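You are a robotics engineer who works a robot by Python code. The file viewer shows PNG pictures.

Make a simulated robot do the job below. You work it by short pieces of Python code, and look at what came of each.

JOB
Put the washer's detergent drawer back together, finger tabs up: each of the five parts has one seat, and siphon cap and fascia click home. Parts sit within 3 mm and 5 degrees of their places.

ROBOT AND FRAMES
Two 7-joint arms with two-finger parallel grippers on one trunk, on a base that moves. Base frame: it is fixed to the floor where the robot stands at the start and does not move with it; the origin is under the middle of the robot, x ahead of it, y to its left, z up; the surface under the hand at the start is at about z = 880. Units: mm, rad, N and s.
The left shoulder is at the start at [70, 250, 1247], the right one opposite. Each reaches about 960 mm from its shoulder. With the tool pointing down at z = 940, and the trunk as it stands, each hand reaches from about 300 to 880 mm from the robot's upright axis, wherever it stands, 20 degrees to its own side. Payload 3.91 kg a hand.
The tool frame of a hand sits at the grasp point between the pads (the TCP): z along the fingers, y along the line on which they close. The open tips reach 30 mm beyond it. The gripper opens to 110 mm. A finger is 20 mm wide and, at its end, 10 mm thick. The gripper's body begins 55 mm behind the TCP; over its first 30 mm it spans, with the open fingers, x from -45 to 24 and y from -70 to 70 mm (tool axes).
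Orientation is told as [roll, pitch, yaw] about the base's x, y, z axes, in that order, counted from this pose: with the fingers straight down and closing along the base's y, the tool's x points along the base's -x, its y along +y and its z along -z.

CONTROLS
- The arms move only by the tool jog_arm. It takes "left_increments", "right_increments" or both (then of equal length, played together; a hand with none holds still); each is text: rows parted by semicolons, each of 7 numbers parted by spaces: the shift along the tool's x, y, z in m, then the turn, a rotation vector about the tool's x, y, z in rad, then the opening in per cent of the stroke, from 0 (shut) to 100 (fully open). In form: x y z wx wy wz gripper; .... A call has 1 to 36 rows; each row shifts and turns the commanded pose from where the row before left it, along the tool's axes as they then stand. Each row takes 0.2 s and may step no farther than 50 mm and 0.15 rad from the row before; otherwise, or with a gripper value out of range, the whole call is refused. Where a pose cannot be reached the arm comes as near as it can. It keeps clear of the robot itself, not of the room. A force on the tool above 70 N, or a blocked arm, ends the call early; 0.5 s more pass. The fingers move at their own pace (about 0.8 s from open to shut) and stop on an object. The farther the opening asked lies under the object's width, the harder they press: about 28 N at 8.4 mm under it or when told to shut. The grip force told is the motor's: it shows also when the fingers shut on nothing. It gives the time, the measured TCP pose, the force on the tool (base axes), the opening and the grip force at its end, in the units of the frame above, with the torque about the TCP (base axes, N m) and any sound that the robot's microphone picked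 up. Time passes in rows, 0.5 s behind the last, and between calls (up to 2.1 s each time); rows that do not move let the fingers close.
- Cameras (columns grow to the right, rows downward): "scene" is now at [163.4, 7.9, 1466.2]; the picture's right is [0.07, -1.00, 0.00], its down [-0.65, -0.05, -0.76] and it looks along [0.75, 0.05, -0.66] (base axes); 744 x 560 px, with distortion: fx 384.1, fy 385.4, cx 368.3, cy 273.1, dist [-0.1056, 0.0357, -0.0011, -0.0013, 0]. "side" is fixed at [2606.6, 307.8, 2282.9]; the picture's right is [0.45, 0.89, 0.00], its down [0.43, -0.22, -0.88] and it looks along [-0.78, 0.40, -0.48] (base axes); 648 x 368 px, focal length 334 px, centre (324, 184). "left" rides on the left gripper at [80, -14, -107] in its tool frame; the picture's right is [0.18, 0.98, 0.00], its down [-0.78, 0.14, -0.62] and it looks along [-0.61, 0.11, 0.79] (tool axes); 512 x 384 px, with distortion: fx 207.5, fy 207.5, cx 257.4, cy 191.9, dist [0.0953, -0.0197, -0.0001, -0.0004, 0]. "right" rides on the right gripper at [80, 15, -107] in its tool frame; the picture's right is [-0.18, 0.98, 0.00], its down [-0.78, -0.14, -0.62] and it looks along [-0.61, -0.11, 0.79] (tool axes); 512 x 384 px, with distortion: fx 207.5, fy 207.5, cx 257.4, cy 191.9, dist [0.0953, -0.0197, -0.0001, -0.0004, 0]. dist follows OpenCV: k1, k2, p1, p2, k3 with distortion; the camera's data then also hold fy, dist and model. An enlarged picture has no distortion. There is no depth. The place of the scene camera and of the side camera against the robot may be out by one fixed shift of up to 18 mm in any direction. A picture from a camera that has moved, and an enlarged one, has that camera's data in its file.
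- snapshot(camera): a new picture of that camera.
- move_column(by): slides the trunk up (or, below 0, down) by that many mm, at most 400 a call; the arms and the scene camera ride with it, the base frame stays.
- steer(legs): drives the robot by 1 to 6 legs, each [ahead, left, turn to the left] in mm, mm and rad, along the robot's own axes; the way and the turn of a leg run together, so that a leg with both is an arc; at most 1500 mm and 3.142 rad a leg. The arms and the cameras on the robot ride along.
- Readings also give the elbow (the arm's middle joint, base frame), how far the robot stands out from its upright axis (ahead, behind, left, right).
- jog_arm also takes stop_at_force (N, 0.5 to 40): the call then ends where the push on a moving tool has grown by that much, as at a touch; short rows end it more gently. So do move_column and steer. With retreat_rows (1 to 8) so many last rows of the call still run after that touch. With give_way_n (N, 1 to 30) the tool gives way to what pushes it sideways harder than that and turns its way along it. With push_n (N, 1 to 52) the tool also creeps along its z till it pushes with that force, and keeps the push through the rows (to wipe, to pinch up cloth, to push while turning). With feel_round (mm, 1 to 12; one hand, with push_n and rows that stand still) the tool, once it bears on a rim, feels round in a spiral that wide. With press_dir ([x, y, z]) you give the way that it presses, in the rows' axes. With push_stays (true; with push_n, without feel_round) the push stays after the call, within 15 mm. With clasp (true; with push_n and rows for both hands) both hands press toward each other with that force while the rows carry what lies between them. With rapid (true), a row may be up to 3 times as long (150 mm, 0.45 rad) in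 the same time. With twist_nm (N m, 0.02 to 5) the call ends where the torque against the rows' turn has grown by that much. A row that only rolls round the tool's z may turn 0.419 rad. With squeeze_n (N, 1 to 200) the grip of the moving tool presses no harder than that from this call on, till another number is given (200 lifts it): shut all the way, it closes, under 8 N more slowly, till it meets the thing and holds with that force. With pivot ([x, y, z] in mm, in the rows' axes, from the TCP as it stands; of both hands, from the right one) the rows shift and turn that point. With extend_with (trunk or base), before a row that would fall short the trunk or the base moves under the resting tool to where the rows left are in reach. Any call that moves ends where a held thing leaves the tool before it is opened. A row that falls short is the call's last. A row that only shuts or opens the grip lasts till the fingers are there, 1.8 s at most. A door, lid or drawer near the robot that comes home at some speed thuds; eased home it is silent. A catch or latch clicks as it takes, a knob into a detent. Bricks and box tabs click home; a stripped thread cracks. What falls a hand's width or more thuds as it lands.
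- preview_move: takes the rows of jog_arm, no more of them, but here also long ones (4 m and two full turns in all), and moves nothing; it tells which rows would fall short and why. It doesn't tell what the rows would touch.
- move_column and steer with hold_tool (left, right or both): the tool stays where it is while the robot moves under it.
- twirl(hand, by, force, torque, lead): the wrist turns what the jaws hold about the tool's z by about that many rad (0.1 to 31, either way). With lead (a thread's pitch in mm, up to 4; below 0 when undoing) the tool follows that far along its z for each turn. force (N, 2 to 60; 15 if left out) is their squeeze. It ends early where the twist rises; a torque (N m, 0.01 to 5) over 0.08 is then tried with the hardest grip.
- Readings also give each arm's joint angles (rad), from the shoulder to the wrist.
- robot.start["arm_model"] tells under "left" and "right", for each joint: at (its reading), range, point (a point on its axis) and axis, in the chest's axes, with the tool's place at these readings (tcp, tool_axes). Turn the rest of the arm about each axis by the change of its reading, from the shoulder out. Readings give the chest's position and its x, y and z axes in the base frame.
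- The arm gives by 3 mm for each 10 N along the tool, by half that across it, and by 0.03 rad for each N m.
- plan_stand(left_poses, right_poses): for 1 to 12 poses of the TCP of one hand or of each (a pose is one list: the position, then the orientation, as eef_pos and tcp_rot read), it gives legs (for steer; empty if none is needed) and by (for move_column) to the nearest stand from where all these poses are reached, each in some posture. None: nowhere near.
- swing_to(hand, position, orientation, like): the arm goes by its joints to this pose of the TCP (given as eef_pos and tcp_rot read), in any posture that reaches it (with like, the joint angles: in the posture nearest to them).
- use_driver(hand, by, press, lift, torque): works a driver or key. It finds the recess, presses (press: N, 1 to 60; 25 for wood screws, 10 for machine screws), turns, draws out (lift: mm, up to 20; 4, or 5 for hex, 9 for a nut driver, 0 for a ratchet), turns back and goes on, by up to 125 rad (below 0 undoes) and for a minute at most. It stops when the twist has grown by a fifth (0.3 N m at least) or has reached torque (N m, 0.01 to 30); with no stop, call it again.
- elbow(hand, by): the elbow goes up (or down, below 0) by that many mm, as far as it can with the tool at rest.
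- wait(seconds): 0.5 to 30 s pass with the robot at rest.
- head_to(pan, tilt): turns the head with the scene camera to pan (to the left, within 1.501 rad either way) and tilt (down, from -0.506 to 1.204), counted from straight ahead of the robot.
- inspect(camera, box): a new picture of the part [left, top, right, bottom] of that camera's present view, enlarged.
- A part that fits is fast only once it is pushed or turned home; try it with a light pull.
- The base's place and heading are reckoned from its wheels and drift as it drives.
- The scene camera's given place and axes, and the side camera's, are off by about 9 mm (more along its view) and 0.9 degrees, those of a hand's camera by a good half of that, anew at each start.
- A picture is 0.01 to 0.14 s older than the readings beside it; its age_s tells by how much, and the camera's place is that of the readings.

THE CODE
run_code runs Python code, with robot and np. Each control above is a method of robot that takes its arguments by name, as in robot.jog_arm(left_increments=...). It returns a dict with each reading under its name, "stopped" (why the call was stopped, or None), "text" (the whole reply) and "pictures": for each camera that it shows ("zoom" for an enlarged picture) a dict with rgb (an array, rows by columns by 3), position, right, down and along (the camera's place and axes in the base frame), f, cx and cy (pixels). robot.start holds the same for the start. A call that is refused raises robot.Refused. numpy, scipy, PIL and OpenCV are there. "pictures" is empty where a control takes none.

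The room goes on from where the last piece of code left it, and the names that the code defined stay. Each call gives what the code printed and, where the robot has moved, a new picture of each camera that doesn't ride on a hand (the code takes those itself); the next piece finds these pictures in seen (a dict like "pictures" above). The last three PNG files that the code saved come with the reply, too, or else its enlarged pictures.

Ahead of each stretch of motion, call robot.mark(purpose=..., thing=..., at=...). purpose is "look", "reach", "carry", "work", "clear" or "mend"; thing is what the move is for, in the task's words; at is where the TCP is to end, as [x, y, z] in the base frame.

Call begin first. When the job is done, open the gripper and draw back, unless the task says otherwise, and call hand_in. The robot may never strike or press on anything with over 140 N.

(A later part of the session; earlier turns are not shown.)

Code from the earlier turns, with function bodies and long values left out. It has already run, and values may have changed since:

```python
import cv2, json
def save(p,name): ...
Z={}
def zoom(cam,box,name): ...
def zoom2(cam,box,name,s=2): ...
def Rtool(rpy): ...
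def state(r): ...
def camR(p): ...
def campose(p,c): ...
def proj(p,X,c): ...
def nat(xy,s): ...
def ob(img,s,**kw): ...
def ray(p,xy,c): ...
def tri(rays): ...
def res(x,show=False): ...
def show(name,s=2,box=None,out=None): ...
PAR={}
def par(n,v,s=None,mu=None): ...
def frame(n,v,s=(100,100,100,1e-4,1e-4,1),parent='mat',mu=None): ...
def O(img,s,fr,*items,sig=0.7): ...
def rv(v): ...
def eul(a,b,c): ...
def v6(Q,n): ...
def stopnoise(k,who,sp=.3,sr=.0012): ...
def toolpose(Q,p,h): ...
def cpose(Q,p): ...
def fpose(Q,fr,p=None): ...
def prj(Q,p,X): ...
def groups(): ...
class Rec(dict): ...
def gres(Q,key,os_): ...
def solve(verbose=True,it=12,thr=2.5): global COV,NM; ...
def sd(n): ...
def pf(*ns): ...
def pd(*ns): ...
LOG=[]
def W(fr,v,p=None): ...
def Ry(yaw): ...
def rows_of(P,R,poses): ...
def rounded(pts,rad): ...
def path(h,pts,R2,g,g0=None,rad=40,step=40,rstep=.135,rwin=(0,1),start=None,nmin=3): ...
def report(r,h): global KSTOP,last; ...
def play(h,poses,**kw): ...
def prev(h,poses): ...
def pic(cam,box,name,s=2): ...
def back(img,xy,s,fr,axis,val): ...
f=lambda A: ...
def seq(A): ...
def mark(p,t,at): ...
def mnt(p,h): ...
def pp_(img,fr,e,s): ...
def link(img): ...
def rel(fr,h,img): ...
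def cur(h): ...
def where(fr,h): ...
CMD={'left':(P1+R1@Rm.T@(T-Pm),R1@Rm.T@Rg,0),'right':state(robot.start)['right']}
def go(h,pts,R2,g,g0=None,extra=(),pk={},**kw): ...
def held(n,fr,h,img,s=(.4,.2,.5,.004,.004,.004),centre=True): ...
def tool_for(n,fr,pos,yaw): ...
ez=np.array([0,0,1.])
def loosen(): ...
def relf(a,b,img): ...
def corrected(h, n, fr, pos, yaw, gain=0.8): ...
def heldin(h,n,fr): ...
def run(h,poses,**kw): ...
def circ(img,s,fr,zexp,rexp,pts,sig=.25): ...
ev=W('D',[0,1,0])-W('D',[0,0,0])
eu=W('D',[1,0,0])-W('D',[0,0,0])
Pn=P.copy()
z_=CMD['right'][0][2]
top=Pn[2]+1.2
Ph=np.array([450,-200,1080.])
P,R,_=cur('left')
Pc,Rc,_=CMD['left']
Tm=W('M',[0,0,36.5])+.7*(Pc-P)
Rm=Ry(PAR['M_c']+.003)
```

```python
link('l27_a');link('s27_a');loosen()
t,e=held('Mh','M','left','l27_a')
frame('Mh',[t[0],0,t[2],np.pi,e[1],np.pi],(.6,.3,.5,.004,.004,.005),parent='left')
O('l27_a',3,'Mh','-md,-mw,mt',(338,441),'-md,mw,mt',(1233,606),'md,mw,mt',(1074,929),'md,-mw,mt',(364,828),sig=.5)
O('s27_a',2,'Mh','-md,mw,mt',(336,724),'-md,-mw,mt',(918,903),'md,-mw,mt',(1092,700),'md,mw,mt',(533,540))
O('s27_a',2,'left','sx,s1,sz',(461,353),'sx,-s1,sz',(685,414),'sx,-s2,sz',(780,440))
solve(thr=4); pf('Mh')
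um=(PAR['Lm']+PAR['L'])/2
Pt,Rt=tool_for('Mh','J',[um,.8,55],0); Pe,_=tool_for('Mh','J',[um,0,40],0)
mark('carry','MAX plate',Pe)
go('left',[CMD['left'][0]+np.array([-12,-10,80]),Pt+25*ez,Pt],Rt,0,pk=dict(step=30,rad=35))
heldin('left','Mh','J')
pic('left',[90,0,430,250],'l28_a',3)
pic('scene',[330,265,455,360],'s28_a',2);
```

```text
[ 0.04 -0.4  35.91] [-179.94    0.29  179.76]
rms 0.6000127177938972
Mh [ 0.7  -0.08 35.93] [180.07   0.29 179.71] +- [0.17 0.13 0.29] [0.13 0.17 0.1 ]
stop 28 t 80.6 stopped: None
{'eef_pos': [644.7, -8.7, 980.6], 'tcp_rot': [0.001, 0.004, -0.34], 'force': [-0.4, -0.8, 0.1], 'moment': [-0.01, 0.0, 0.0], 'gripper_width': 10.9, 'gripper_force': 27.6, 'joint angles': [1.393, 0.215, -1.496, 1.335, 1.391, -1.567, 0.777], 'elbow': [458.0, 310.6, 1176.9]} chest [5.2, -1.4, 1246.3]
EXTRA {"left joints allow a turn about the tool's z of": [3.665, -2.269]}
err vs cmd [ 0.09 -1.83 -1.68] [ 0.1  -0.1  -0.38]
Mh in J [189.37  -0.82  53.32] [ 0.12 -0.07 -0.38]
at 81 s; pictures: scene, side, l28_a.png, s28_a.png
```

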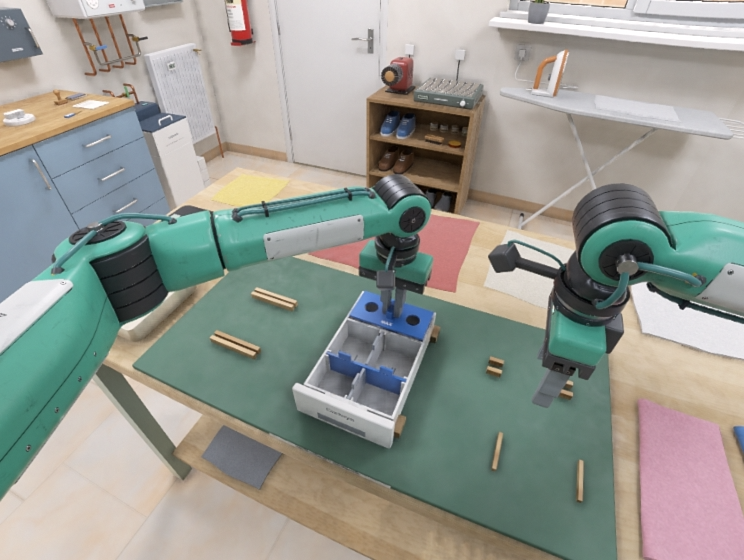

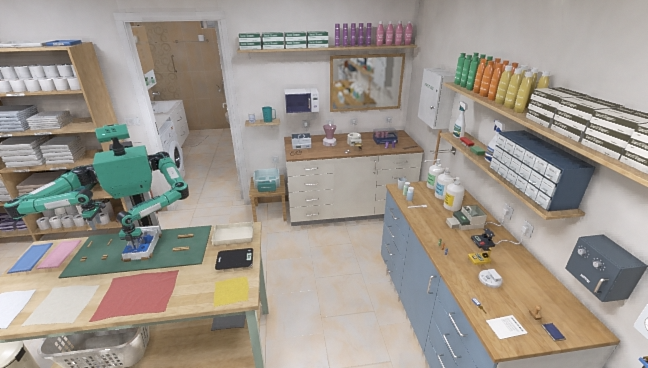

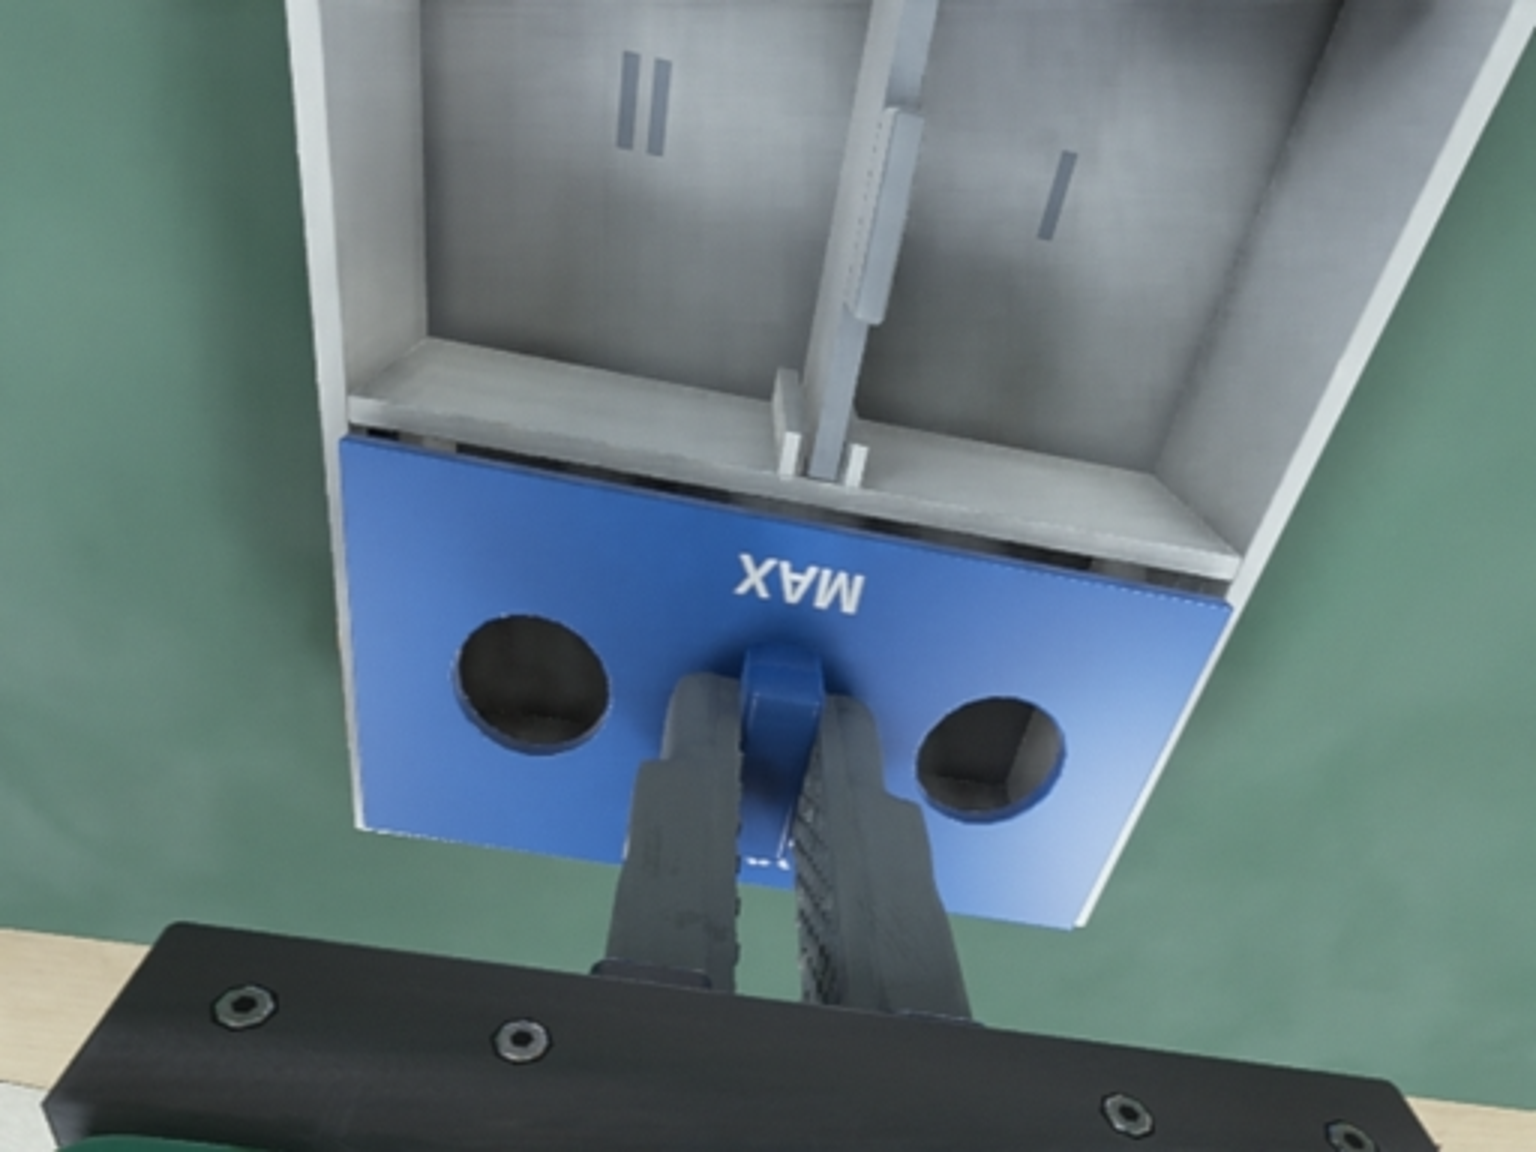

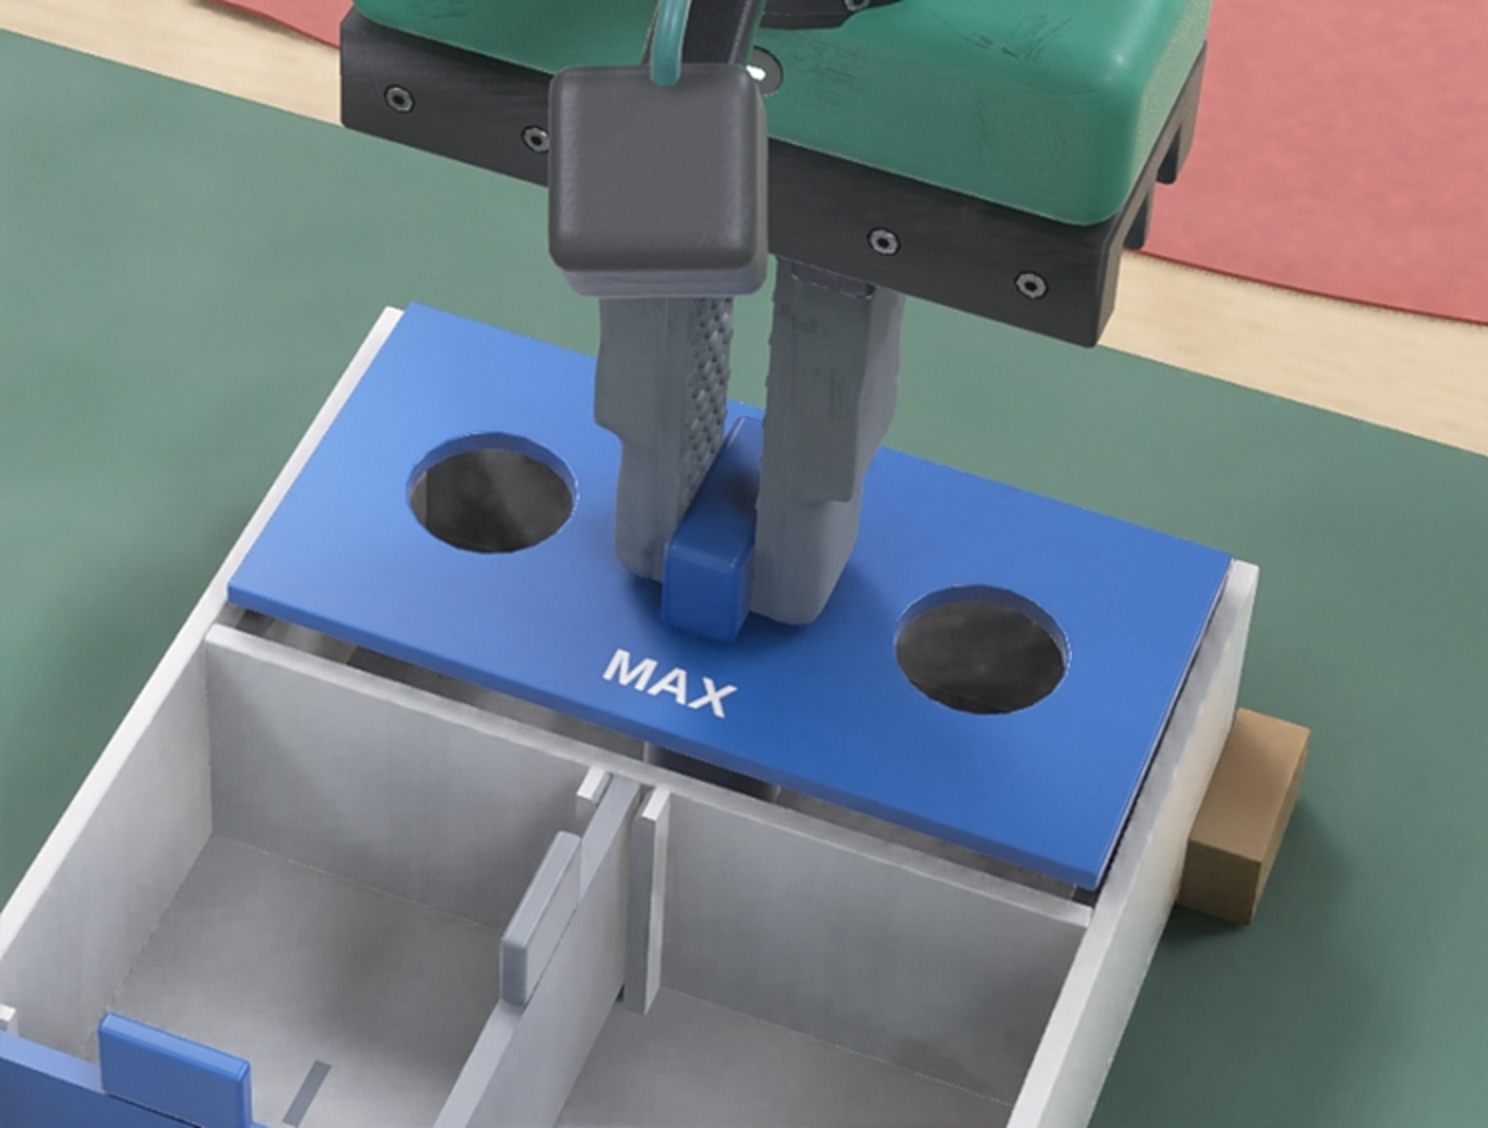

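```python
link('l28_a');link('s28_a');loosen()
O('l28_a',3,'Mh','-md,-mw,mt',(339,441),'-md,mw,mt',(1232,607),'md,mw,mt',(1074,929),'md,-mw,mt',(364,828),sig=.5)
O('l28_a',3,'J','Lm,-W+t,H',(347,395),'Lm+t,-W+t,H',(349,423),'Lm,W-t,H',(1243,556),'Lm+t,W-t,H',(1232,580),'Iu,Iv,zf',(1057,196),'Iu,IIa,zf',(659,108),'Iu,IIb,zf',(628,101),'L,W,H',(1085,926),'L,-W,H',(355,828),'Lm,-W+t,zf',(428,337),'Lm,W-t,zf',(1152,473),sig=.5)
O('s28_a',2,'Mh','-md,mw,mt',(227,585),'-md,-mw,mt',(1098,875),'md,-mw,mt',(1232,555),'md,mw,mt',(409,302),'-md,mw,0',(228,601),'-md,-mw,0',(1096,891))
O('s28_a',2,'J','L,W,H',(386,306),'L,-W,H',(1259,567),'Lm,W-t,H',(204,640),'Lm+t,W-t,H',(215,623),'Lm,-W+t,H',(1086,930),'Lm+t,-W+t,H',(1092,909))
O('s28_a',2,'left','sx,s2,sz',(399,98),'sx,-s1,sz',(884,241),'sx,-s2,sz',(1031,285))
solve(thr=4); pf('Mh','J','ntleft28'); pd('mw','md','W','t','L','Lm'); um=(PAR['Lm']+PAR['L'])/2; print(um)
relf('Mh','J','l28_a');
```

```text
rms 0.5940905842003362
Mh [ 0.69 -0.07 36.01] [180.1    0.32 179.71] +- [0.14 0.1  0.26] [0.1  0.14 0.08]
J [464.91  53.27   0.  ] [  0.    0.  -18.7] +- [0.29 0.3  0.01] [0.01 0.01 0.05]
ntleft28 [-0.22  0.29 -0.7 ] [ 0.08 -0.04  0.08] +- [0.27 0.26 0.19] [0.05 0.05 0.05]
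{'mw': np.float64(69.1), 'md': np.float64(34.4), 'W': np.float64(73.9), 't': np.float64(3.9), 'L': np.float64(228.1), 'Lm': np.float64(149.2)}
188.63602487434628
Mh in J [189.04  -0.82  52.49] [ 0.24 -0.11 -0.41]
at 81 s; pictures: none, as the robot has not moved
```

```python
Pa,Ra=corrected('left','Mh','J',[um,0,52.3],0,gain=.97)
print(Pa-CMD['left'][0])
poses=[(Pa,Ra,0)]+[(Pa-d*ez,Ra,0) for d in [1,2.5,4.5,7,9.5,11.5,13,14]]
r=run('left',poses,stop_at_force=4); heldin('left','Mh','J')
pic('left',[90,0,430,250],'l29_a',2)
pic('scene',[330,265,455,360],'s29_a',2);
```

```text
[-0.01  0.99 -0.26]
stop 29 t 82.3 stopped: stopped in row 6 (left hand): the force on the tool changed by as much as was asked; the commanded pose now lies on the row's line, as far along as the tool got
{'eef_pos': [642.9, -5.1, 978.3], 'tcp_rot': [-0.001, 0.002, -0.331], 'force': [-0.4, 0.1, 0.2], 'moment': [0.0, 0.0, -0.02], 'gripper_width': 10.9, 'gripper_force': 28.1, 'joint angles': [1.388, 0.222, -1.492, 1.342, 1.388, -1.564, 0.784], 'elbow': [458.5, 320.9, 1175.3]} chest [5.0, -1.3, 1246.3]
EXTRA {"left joints allow a turn about the tool's z of": [3.665, -2.269], 'stopped in row 6 (left hand)': "the force on the tool changed by as much as was asked; the commanded pose now lies on the row's line, as far along as the tool got"}
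err vs cmd [-1.7   0.78 10.28] [ 0.14 -0.35 -0.27]
Mh in J [186.54   1.67  50.89] [ 0.04 -0.21  0.02]
at 82 s; pictures: scene, side, l29_a.png, s29_a.png
```

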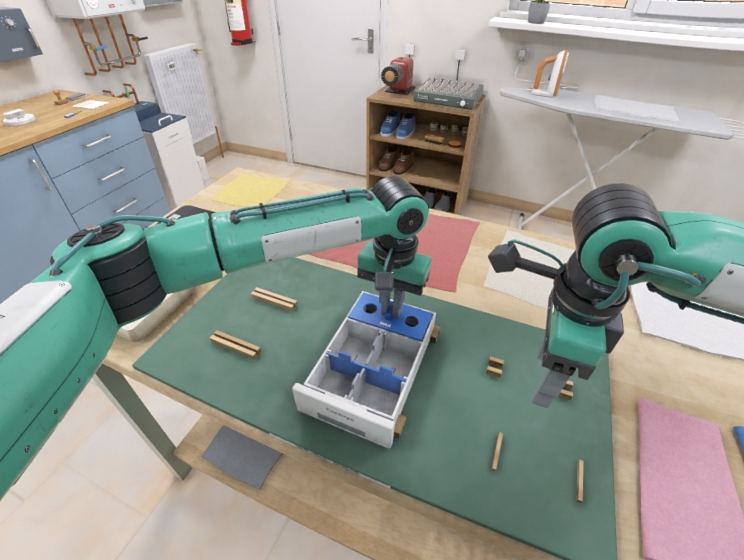

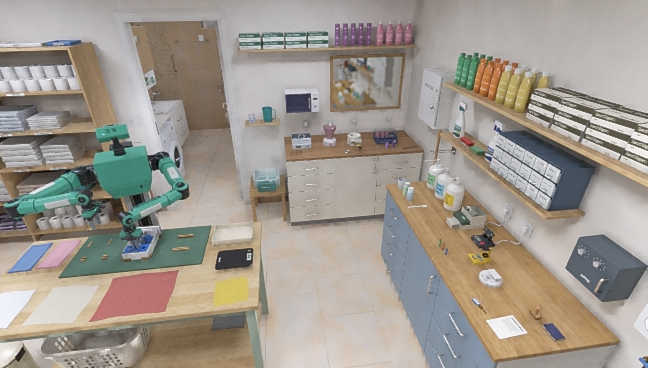

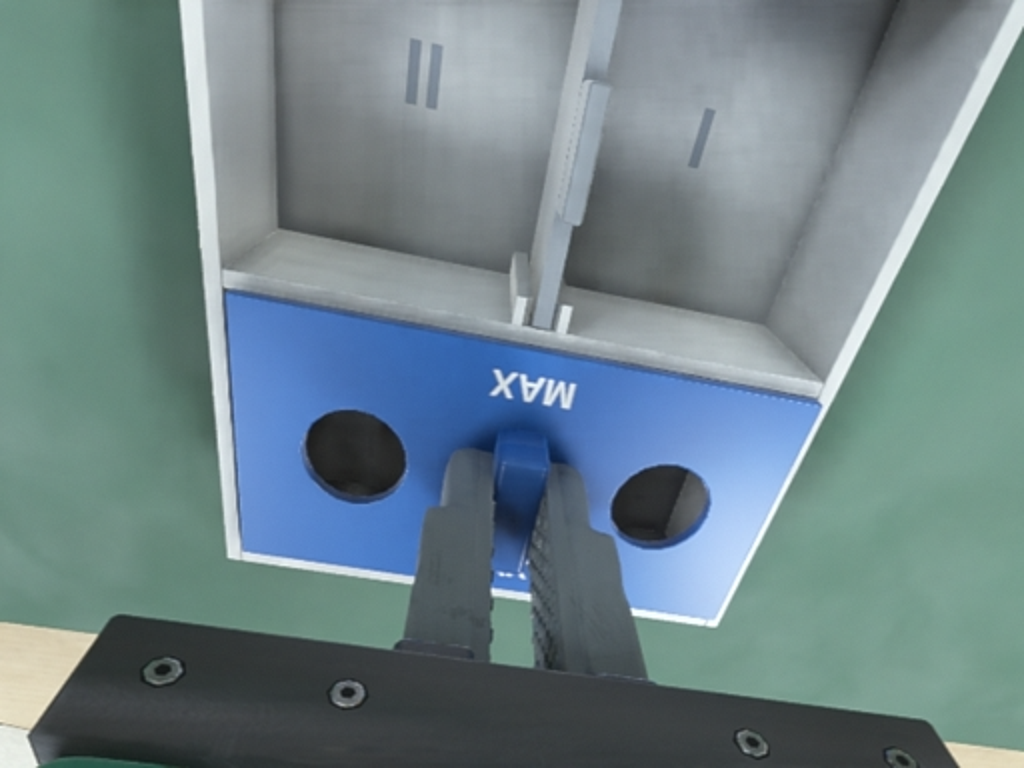

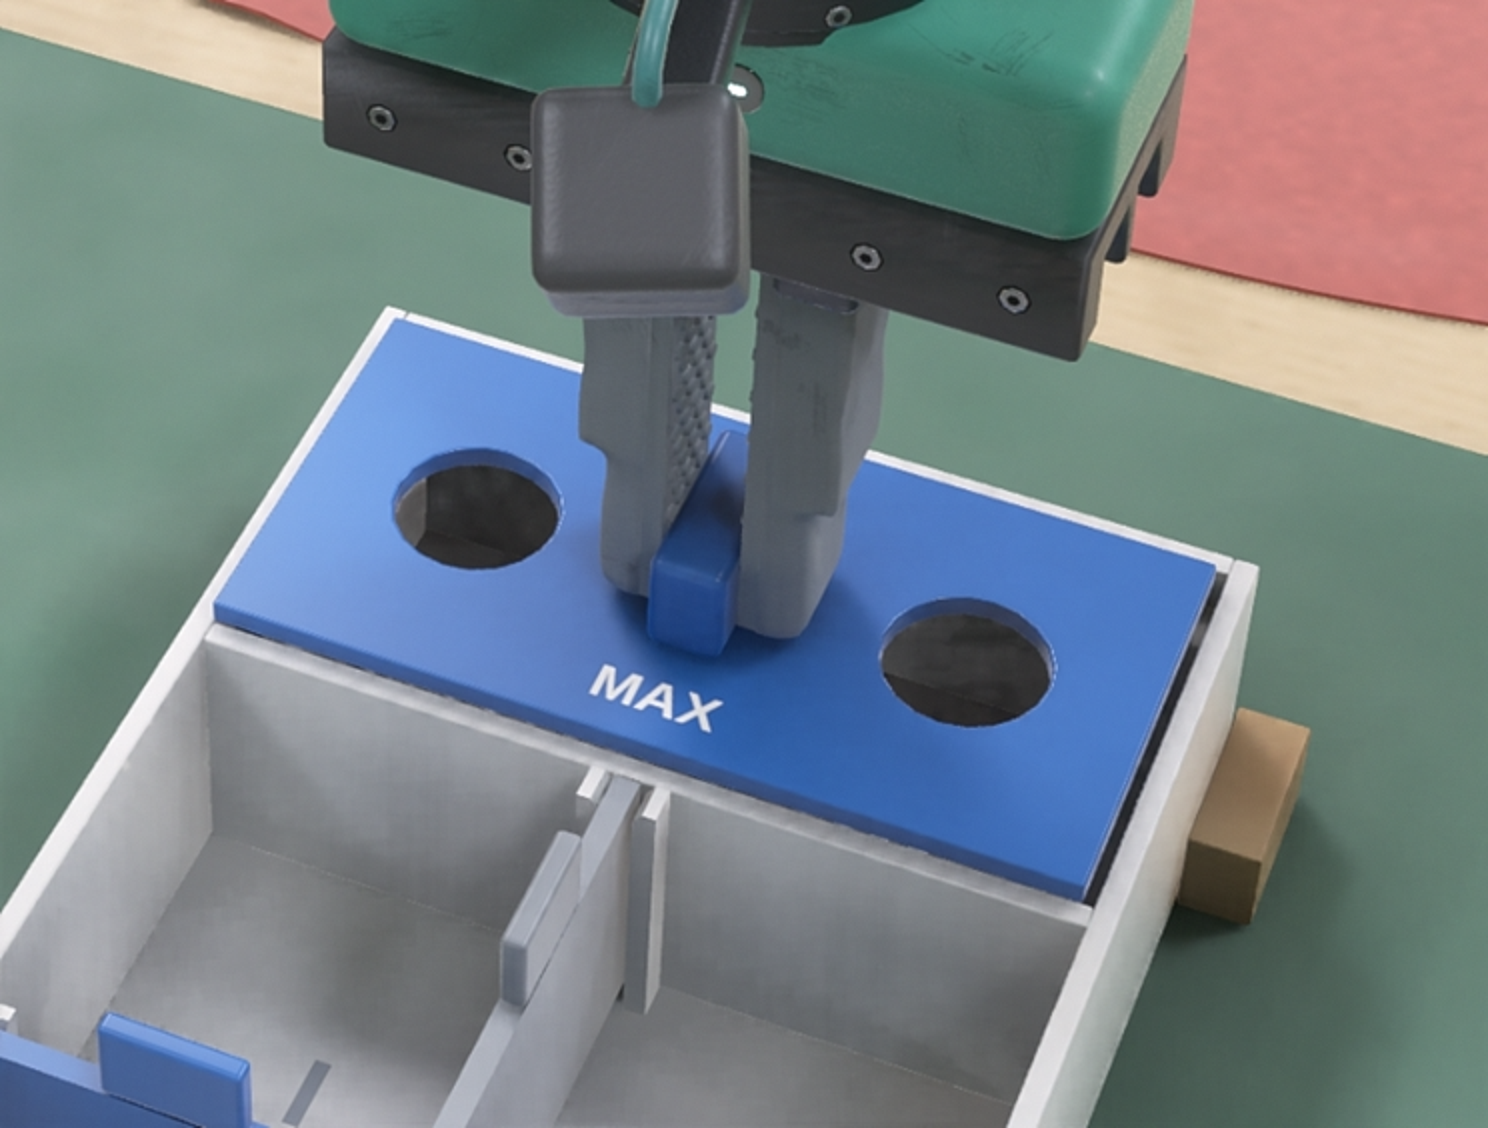

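```python
link('l29_a');link('s29_a');loosen()
O('l29_a',2,'Mh','-md,-mw,mt',(225,294),'-md,mw,mt',(821,405),sig=.7)
O('l29_a',2,'J','Lm,-W+t,H',(221,268),'Lm,W-t,H',(824,384),'Iu,Iv,zf',(702,138),'Iu,IIa,zf',(434.5,76),'Iu,IIb,zf',(413.5,71.5),'L,W,H',(717,627),'L,-W,H',(228,557),'Lm,-W+t,zf',(278,228),sig=.6)
O('s29_a',2,'Mh','-md,mw,mt',(213,603),'-md,-mw,mt',(1083,887),'md,-mw,mt',(1215,566),'md,mw,mt',(395,318),'-md,mw,0',(214,619),'-md,-mw,0',(1081,903))
O('s29_a',2,'J','L,W,H',(386,306),'L,-W,H',(1259,567),'Lm,W-t,H',(204,640),'Lm,-W+t,H',(1086,930),'Lm+t,-W+t,H',(1092,909))
O('s29_a',2,'left','sx,s2,sz',(382,118),'sx,s1,sz',(518,158),'sx,-s1,sz',(867,257),'sx,-s2,sz',(1013,300))
solve(thr=4); pf('Mh','J','ntleft29')
relf('Mh','J','l28_a');relf('Mh','J','l29_a')
print(CMD['left'][0],cur('left')[0])
for l in LOG[-3:]: print(l['left_joint angles'],l['left_eef_pos'])
```

```text
rms 0.5916220911662358
Mh [ 0.68 -0.05 36.05] [180.1    0.3  179.76] +- [0.14 0.09 0.25] [0.09 0.13 0.07]
J [464.84  53.51   0.  ] [  0.     0.   -18.71] +- [0.24 0.24 0.01] [0.01 0.01 0.05]
ntleft29 [ 0.67 -0.86 -0.81] [0.01 0.02 0.02] +- [0.22 0.21 0.2 ] [0.05 0.05 0.05]
Mh in J [189.03  -0.82  52.49] [ 0.25 -0.08 -0.44]
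Mh in J [187.6    0.9   49.99] [ 0.04 -0.16  0.  ]
[644.6   -5.88 978.3 ] [643.57  -5.96 977.49]
[1.389, 0.155, -1.45, 0.295, 1.431, -1.424, -0.192] [831.1, 261.3, 927.3]
[1.393, 0.215, -1.496, 1.335, 1.391, -1.567, 0.777] [644.7, -8.7, 980.6]
[1.388, 0.222, -1.492, 1.342, 1.388, -1.564, 0.784] [642.9, -5.1, 978.3]
at 82 s; pictures: none, as the robot has not moved
```

```python
P,R,_=CMD['left']; Pa=P+.65*eu-.6*ev+.4*ez
mark('carry','MAX plate',Pa-10.4*ez)
poses=[(Pa,R,0),(Pa-.3*ez,R,0)]+[(Pa-d*ez,R,0) for d in [1.2,2.5,4.5,7,9,11,12.5,14]]
r=run('left',poses,stop_at_force=4); heldin('left','Mh','J')
pic('left',[90,0,430,250],'l30_a',2)
pic('scene',[330,265,455,360],'s30_a',2);
```

```text
stop 30 t 84.0 stopped: stopped in row 6 (left hand): the force on the tool changed by as much as was asked; the commanded pose now lies on the row's line, as far along as the tool got
{'eef_pos': [642.9, -5.2, 978.3], 'tcp_rot': [-0.001, 0.004, -0.331], 'force': [0.6, 0.1, 0.1], 'moment': [0.0, -0.01, 0.02], 'gripper_width': 10.9, 'gripper_force': 27.8, 'joint angles': [1.386, 0.22, -1.491, 1.342, 1.386, -1.566, 0.784], 'elbow': [458.5, 320.9, 1175.3]} chest [5.0, -1.3, 1246.3]
EXTRA {"left joints allow a turn about the tool's z of": [3.665, -2.269], 'stopped in row 6 (left hand)': "the force on the tool changed by as much as was asked; the commanded pose now lies on the row's line, as far along as the tool got"}
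err vs cmd [-2.12  1.45 13.6 ] [ 0.18 -0.24 -0.27]
Mh in J [186.66   1.41  50.81] [ 0.05 -0.07 -0.02]
at 84 s; pictures: scene, side, l30_a.png, s30_a.png
```

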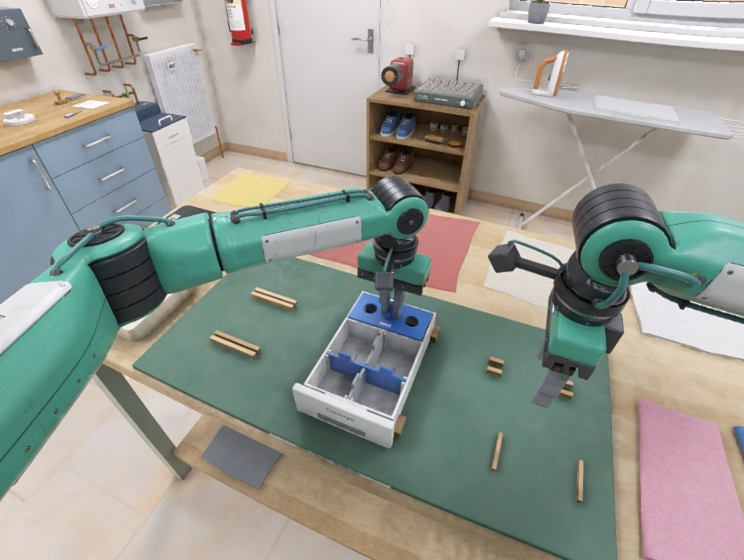

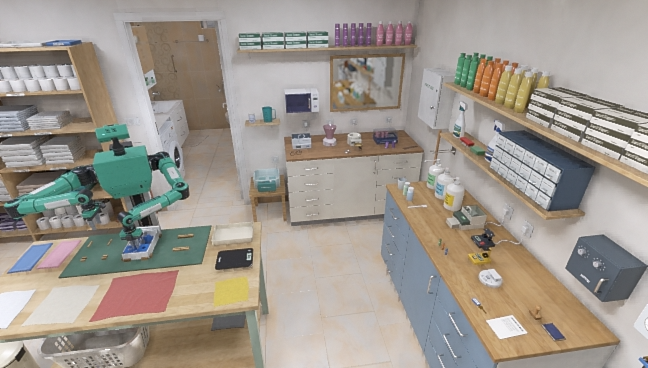

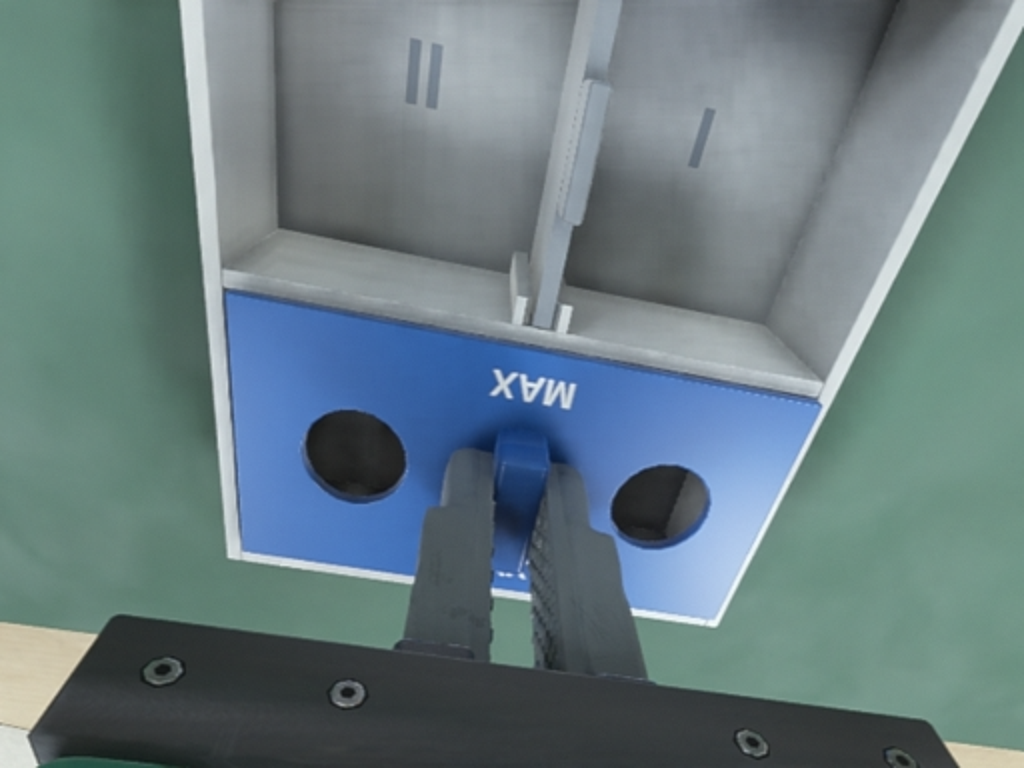

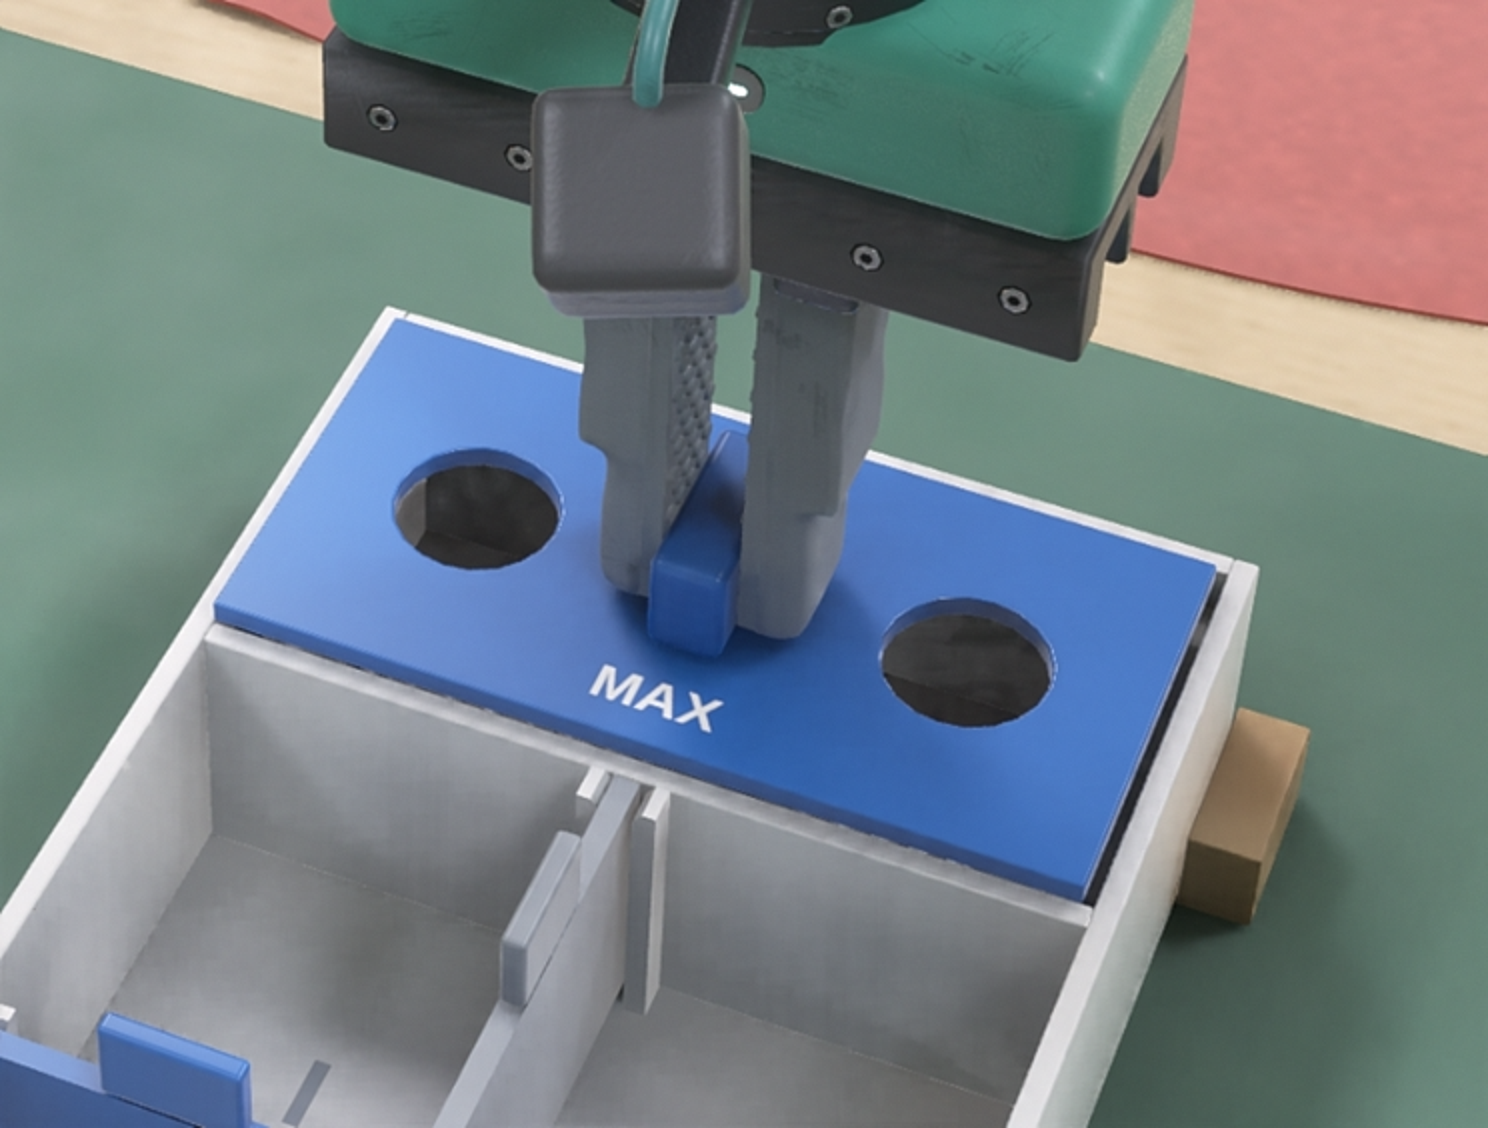

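```python
P,R,_=CMD['left']; Pa=P+.8*eu-.8*ev+.5*ez
mark('mend','MAX plate',Pa)
r=run('left',[(Pa,R,0)]); heldin('left','Mh','J')
pic('left',[90,0,430,250],'l31_a',2)
pic('scene',[330,265,455,360],'s31_a',2)
def track(a,b,pts,s=2,win=15):
    A=cv2.cvtColor(Z[a]['rgb'],cv2.COLOR_RGB2GRAY);B=cv2.cvtColor(Z[b]['rgb'],cv2.COLOR_RGB2GRAY)
    p0=np.array(pts,np.float32).reshape(-1,1,2); p1,st,er=cv2.calcOpticalFlowPyrLK(A,B,p0,None,winSize=(win,win),maxLevel=2); return p1.reshape(-1,2)
pts=[nat(q,2) for q in [(655,700),(478,455),(968,605),(1259,567),(600,790)]]
p1=track('s29_a','s31_a',pts,win=31); print(p1-np.array(pts))
for a,b in zip(pts,p1): print(back('s29_a',b,1,'J',2,53)-back('s29_a',a,1,'J',2,53))
```

```text
stop 31 t 84.3 stopped: None
{'eef_pos': [642.8, -7.8, 977.3], 'tcp_rot': [-0.001, 0.004, -0.331], 'force': [0.4, 0.1, -0.6], 'moment': [-0.03, 0.03, -0.01], 'gripper_width': 10.9, 'gripper_force': 27.5, 'joint angles': [1.386, 0.218, -1.491, 1.339, 1.386, -1.566, 0.784], 'elbow': [457.8, 318.5, 1173.5]} chest [5.0, -1.3, 1246.3]
EXTRA {"left joints allow a turn about the tool's z of": [3.665, -2.269]}
err vs cmd [-2.73 -0.13 -1.5 ] [ 0.18 -0.24 -0.27]
Mh in J [187.4   -1.09  49.81] [ 0.05 -0.07 -0.02]
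[[ 1.75  0.34]
 [ 1.36  0.39]
 [ 1.47  0.32]
 [ 0.11  0.1 ]
 [ 0.32 -0.01]]
[ 0.08 -0.53 -0.  ]
[ 0.01 -0.46 -0.  ]
[ 0.05 -0.45  0.  ]
[-0.03 -0.04  0.  ]
[ 0.04 -0.08  0.  ]
at 84 s; pictures: scene, side, l31_a.png, s31_a.png
```

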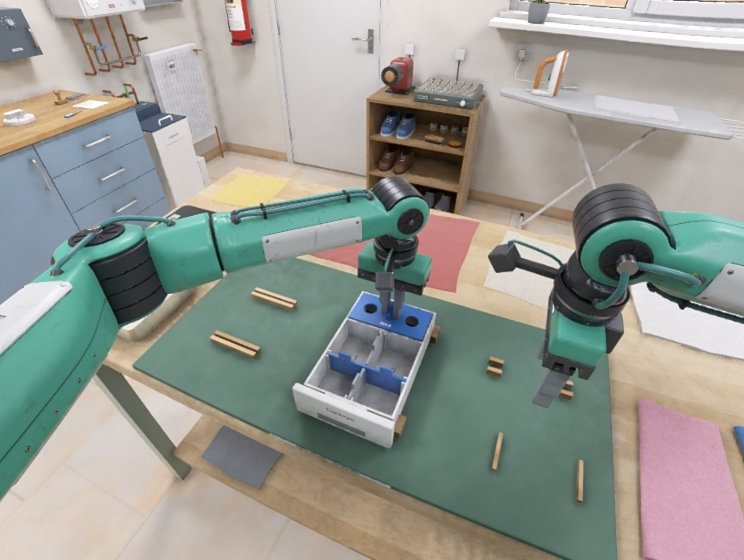

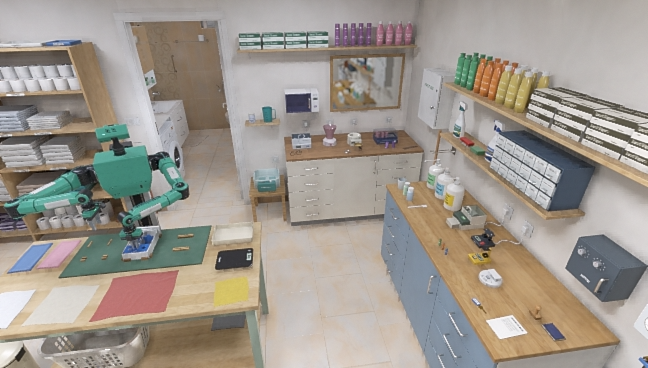

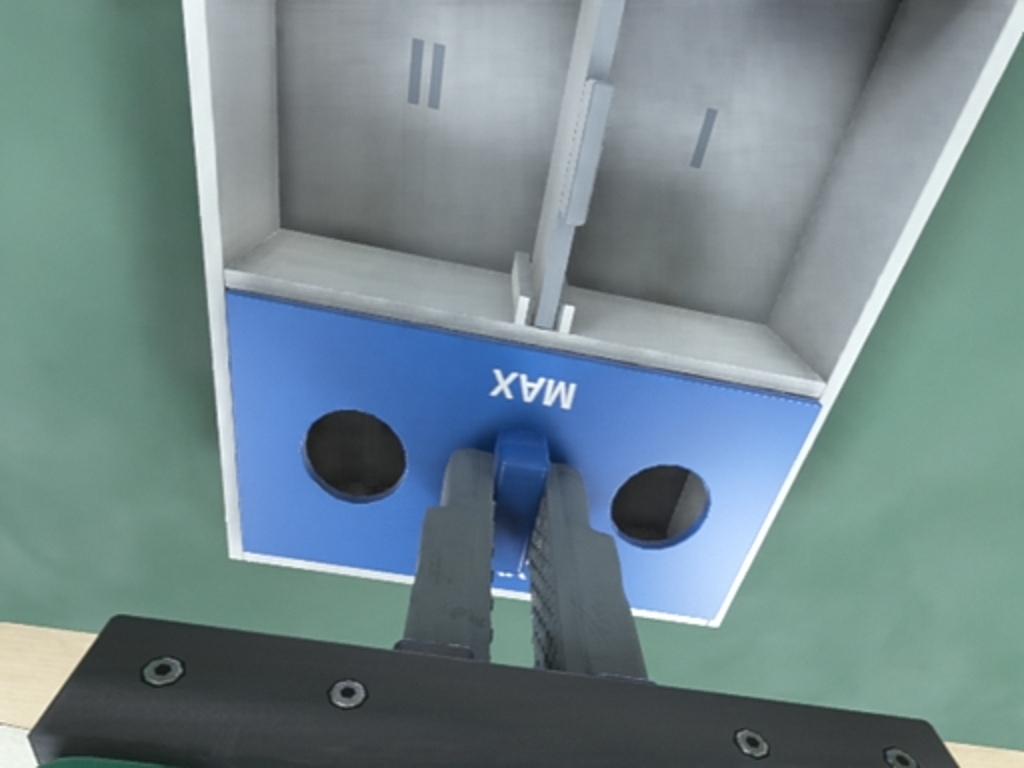

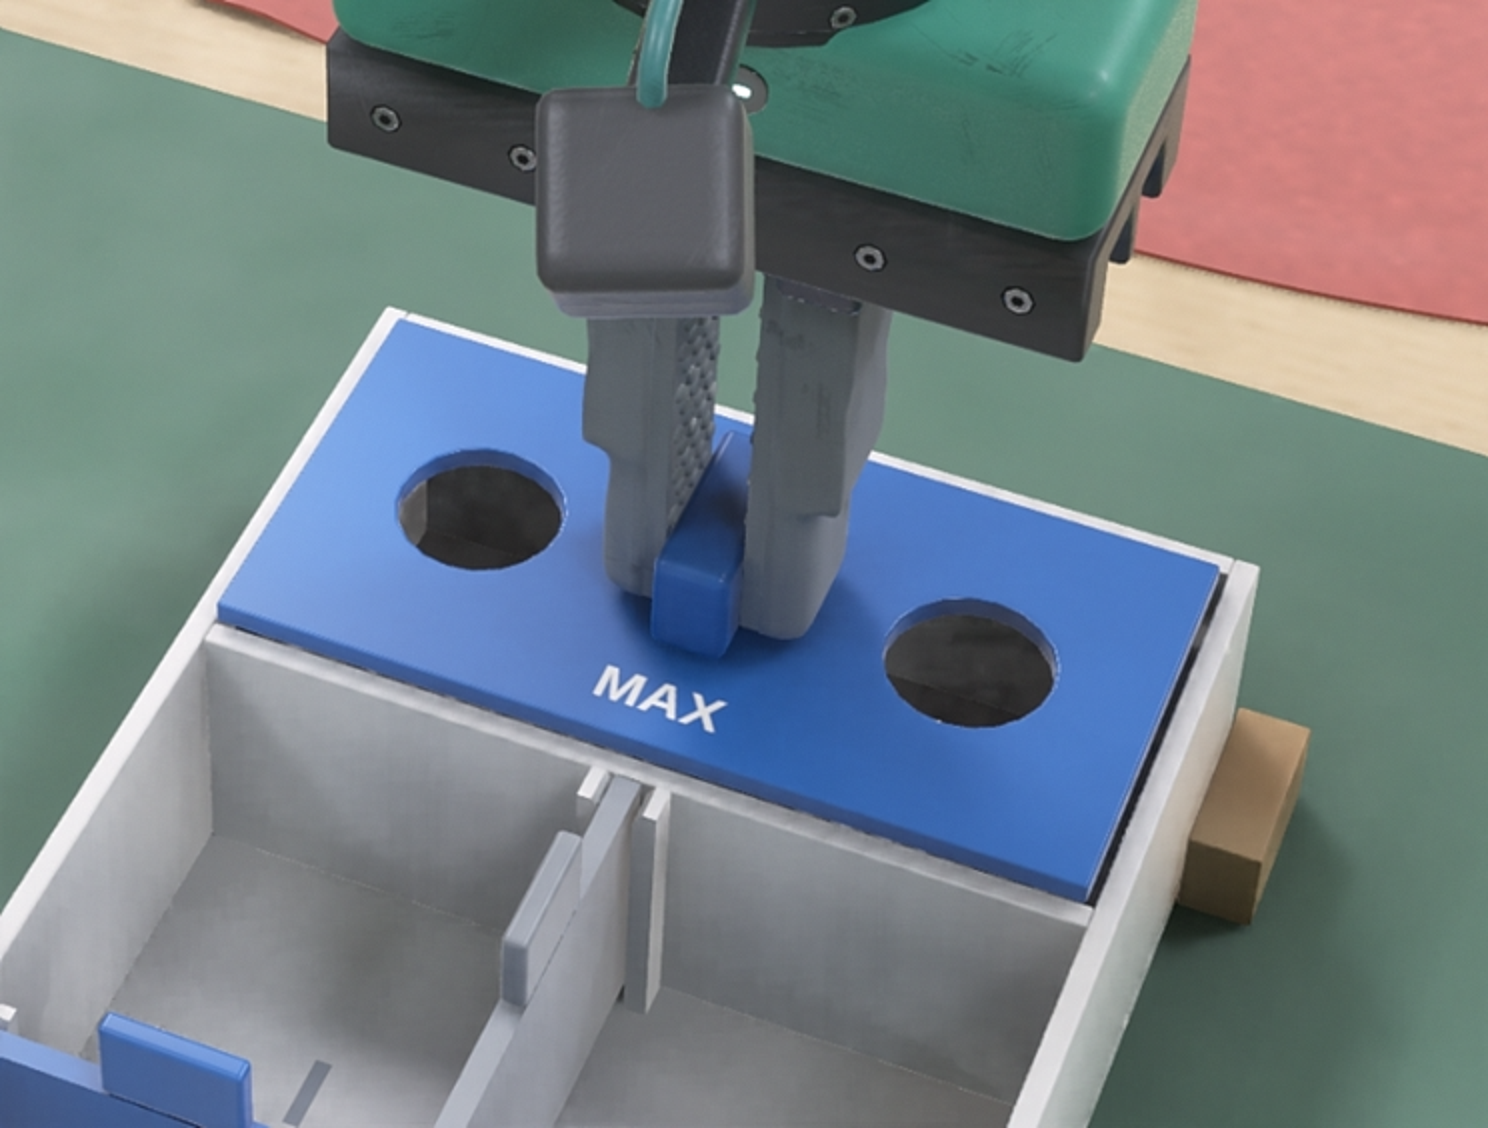

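```python
def offs(img):
    p1=track('s29_a',img,pts,win=31); d=np.array([back('s29_a',b,1,'J',2,53)-back('s29_a',a,1,'J',2,53) for a,b in zip(pts,p1)])
    o=np.array([-1.04,.9])+d[:3,:2].mean(0)-d[3:,:2].mean(0); print('offset',o); return o
P,R,_=CMD['left']; Pa=P+.8*eu-.25*ev
r=run('left',[(Pa,R,0),(Pa,R,0)])
pic('scene',[330,265,455,360],'s32_a',0); o=offs('s32_a')
if abs(o[0])<.7 and abs(o[1])<.55:
    mark('carry','MAX plate',Pa-10.4*ez)
    r=run('left',[(Pa-d*ez,R,0) for d in [1.2,2.5,4.5,7,9,11,12.5,14]],stop_at_force=4); heldin('left','Mh','J')
pic('left',[90,0,430,250],'l33_a',2)
pic('scene',[330,265,455,360],'s33_a',2);
```

```text
stop 32 t 84.8 stopped: None
{'eef_pos': [643.5, -8.4, 978.1], 'tcp_rot': [0.001, 0.004, -0.331], 'force': [0.3, 1.2, 0.5], 'moment': [0.0, 0.01, 0.04], 'gripper_width': 10.9, 'gripper_force': 27.9, 'joint angles': [1.386, 0.215, -1.491, 1.337, 1.386, -1.566, 0.785], 'elbow': [457.8, 318.6, 1175.7]} chest [5.1, -1.2, 1246.3]
EXTRA {"left joints allow a turn about the tool's z of": [3.665, -2.269]}
err vs cmd [-2.7  -0.24 -0.7 ] [ 0.29 -0.28 -0.27]
offset [-0.46 -0.78]
at 85 s; pictures: scene, side, l33_a.png, s33_a.png
```

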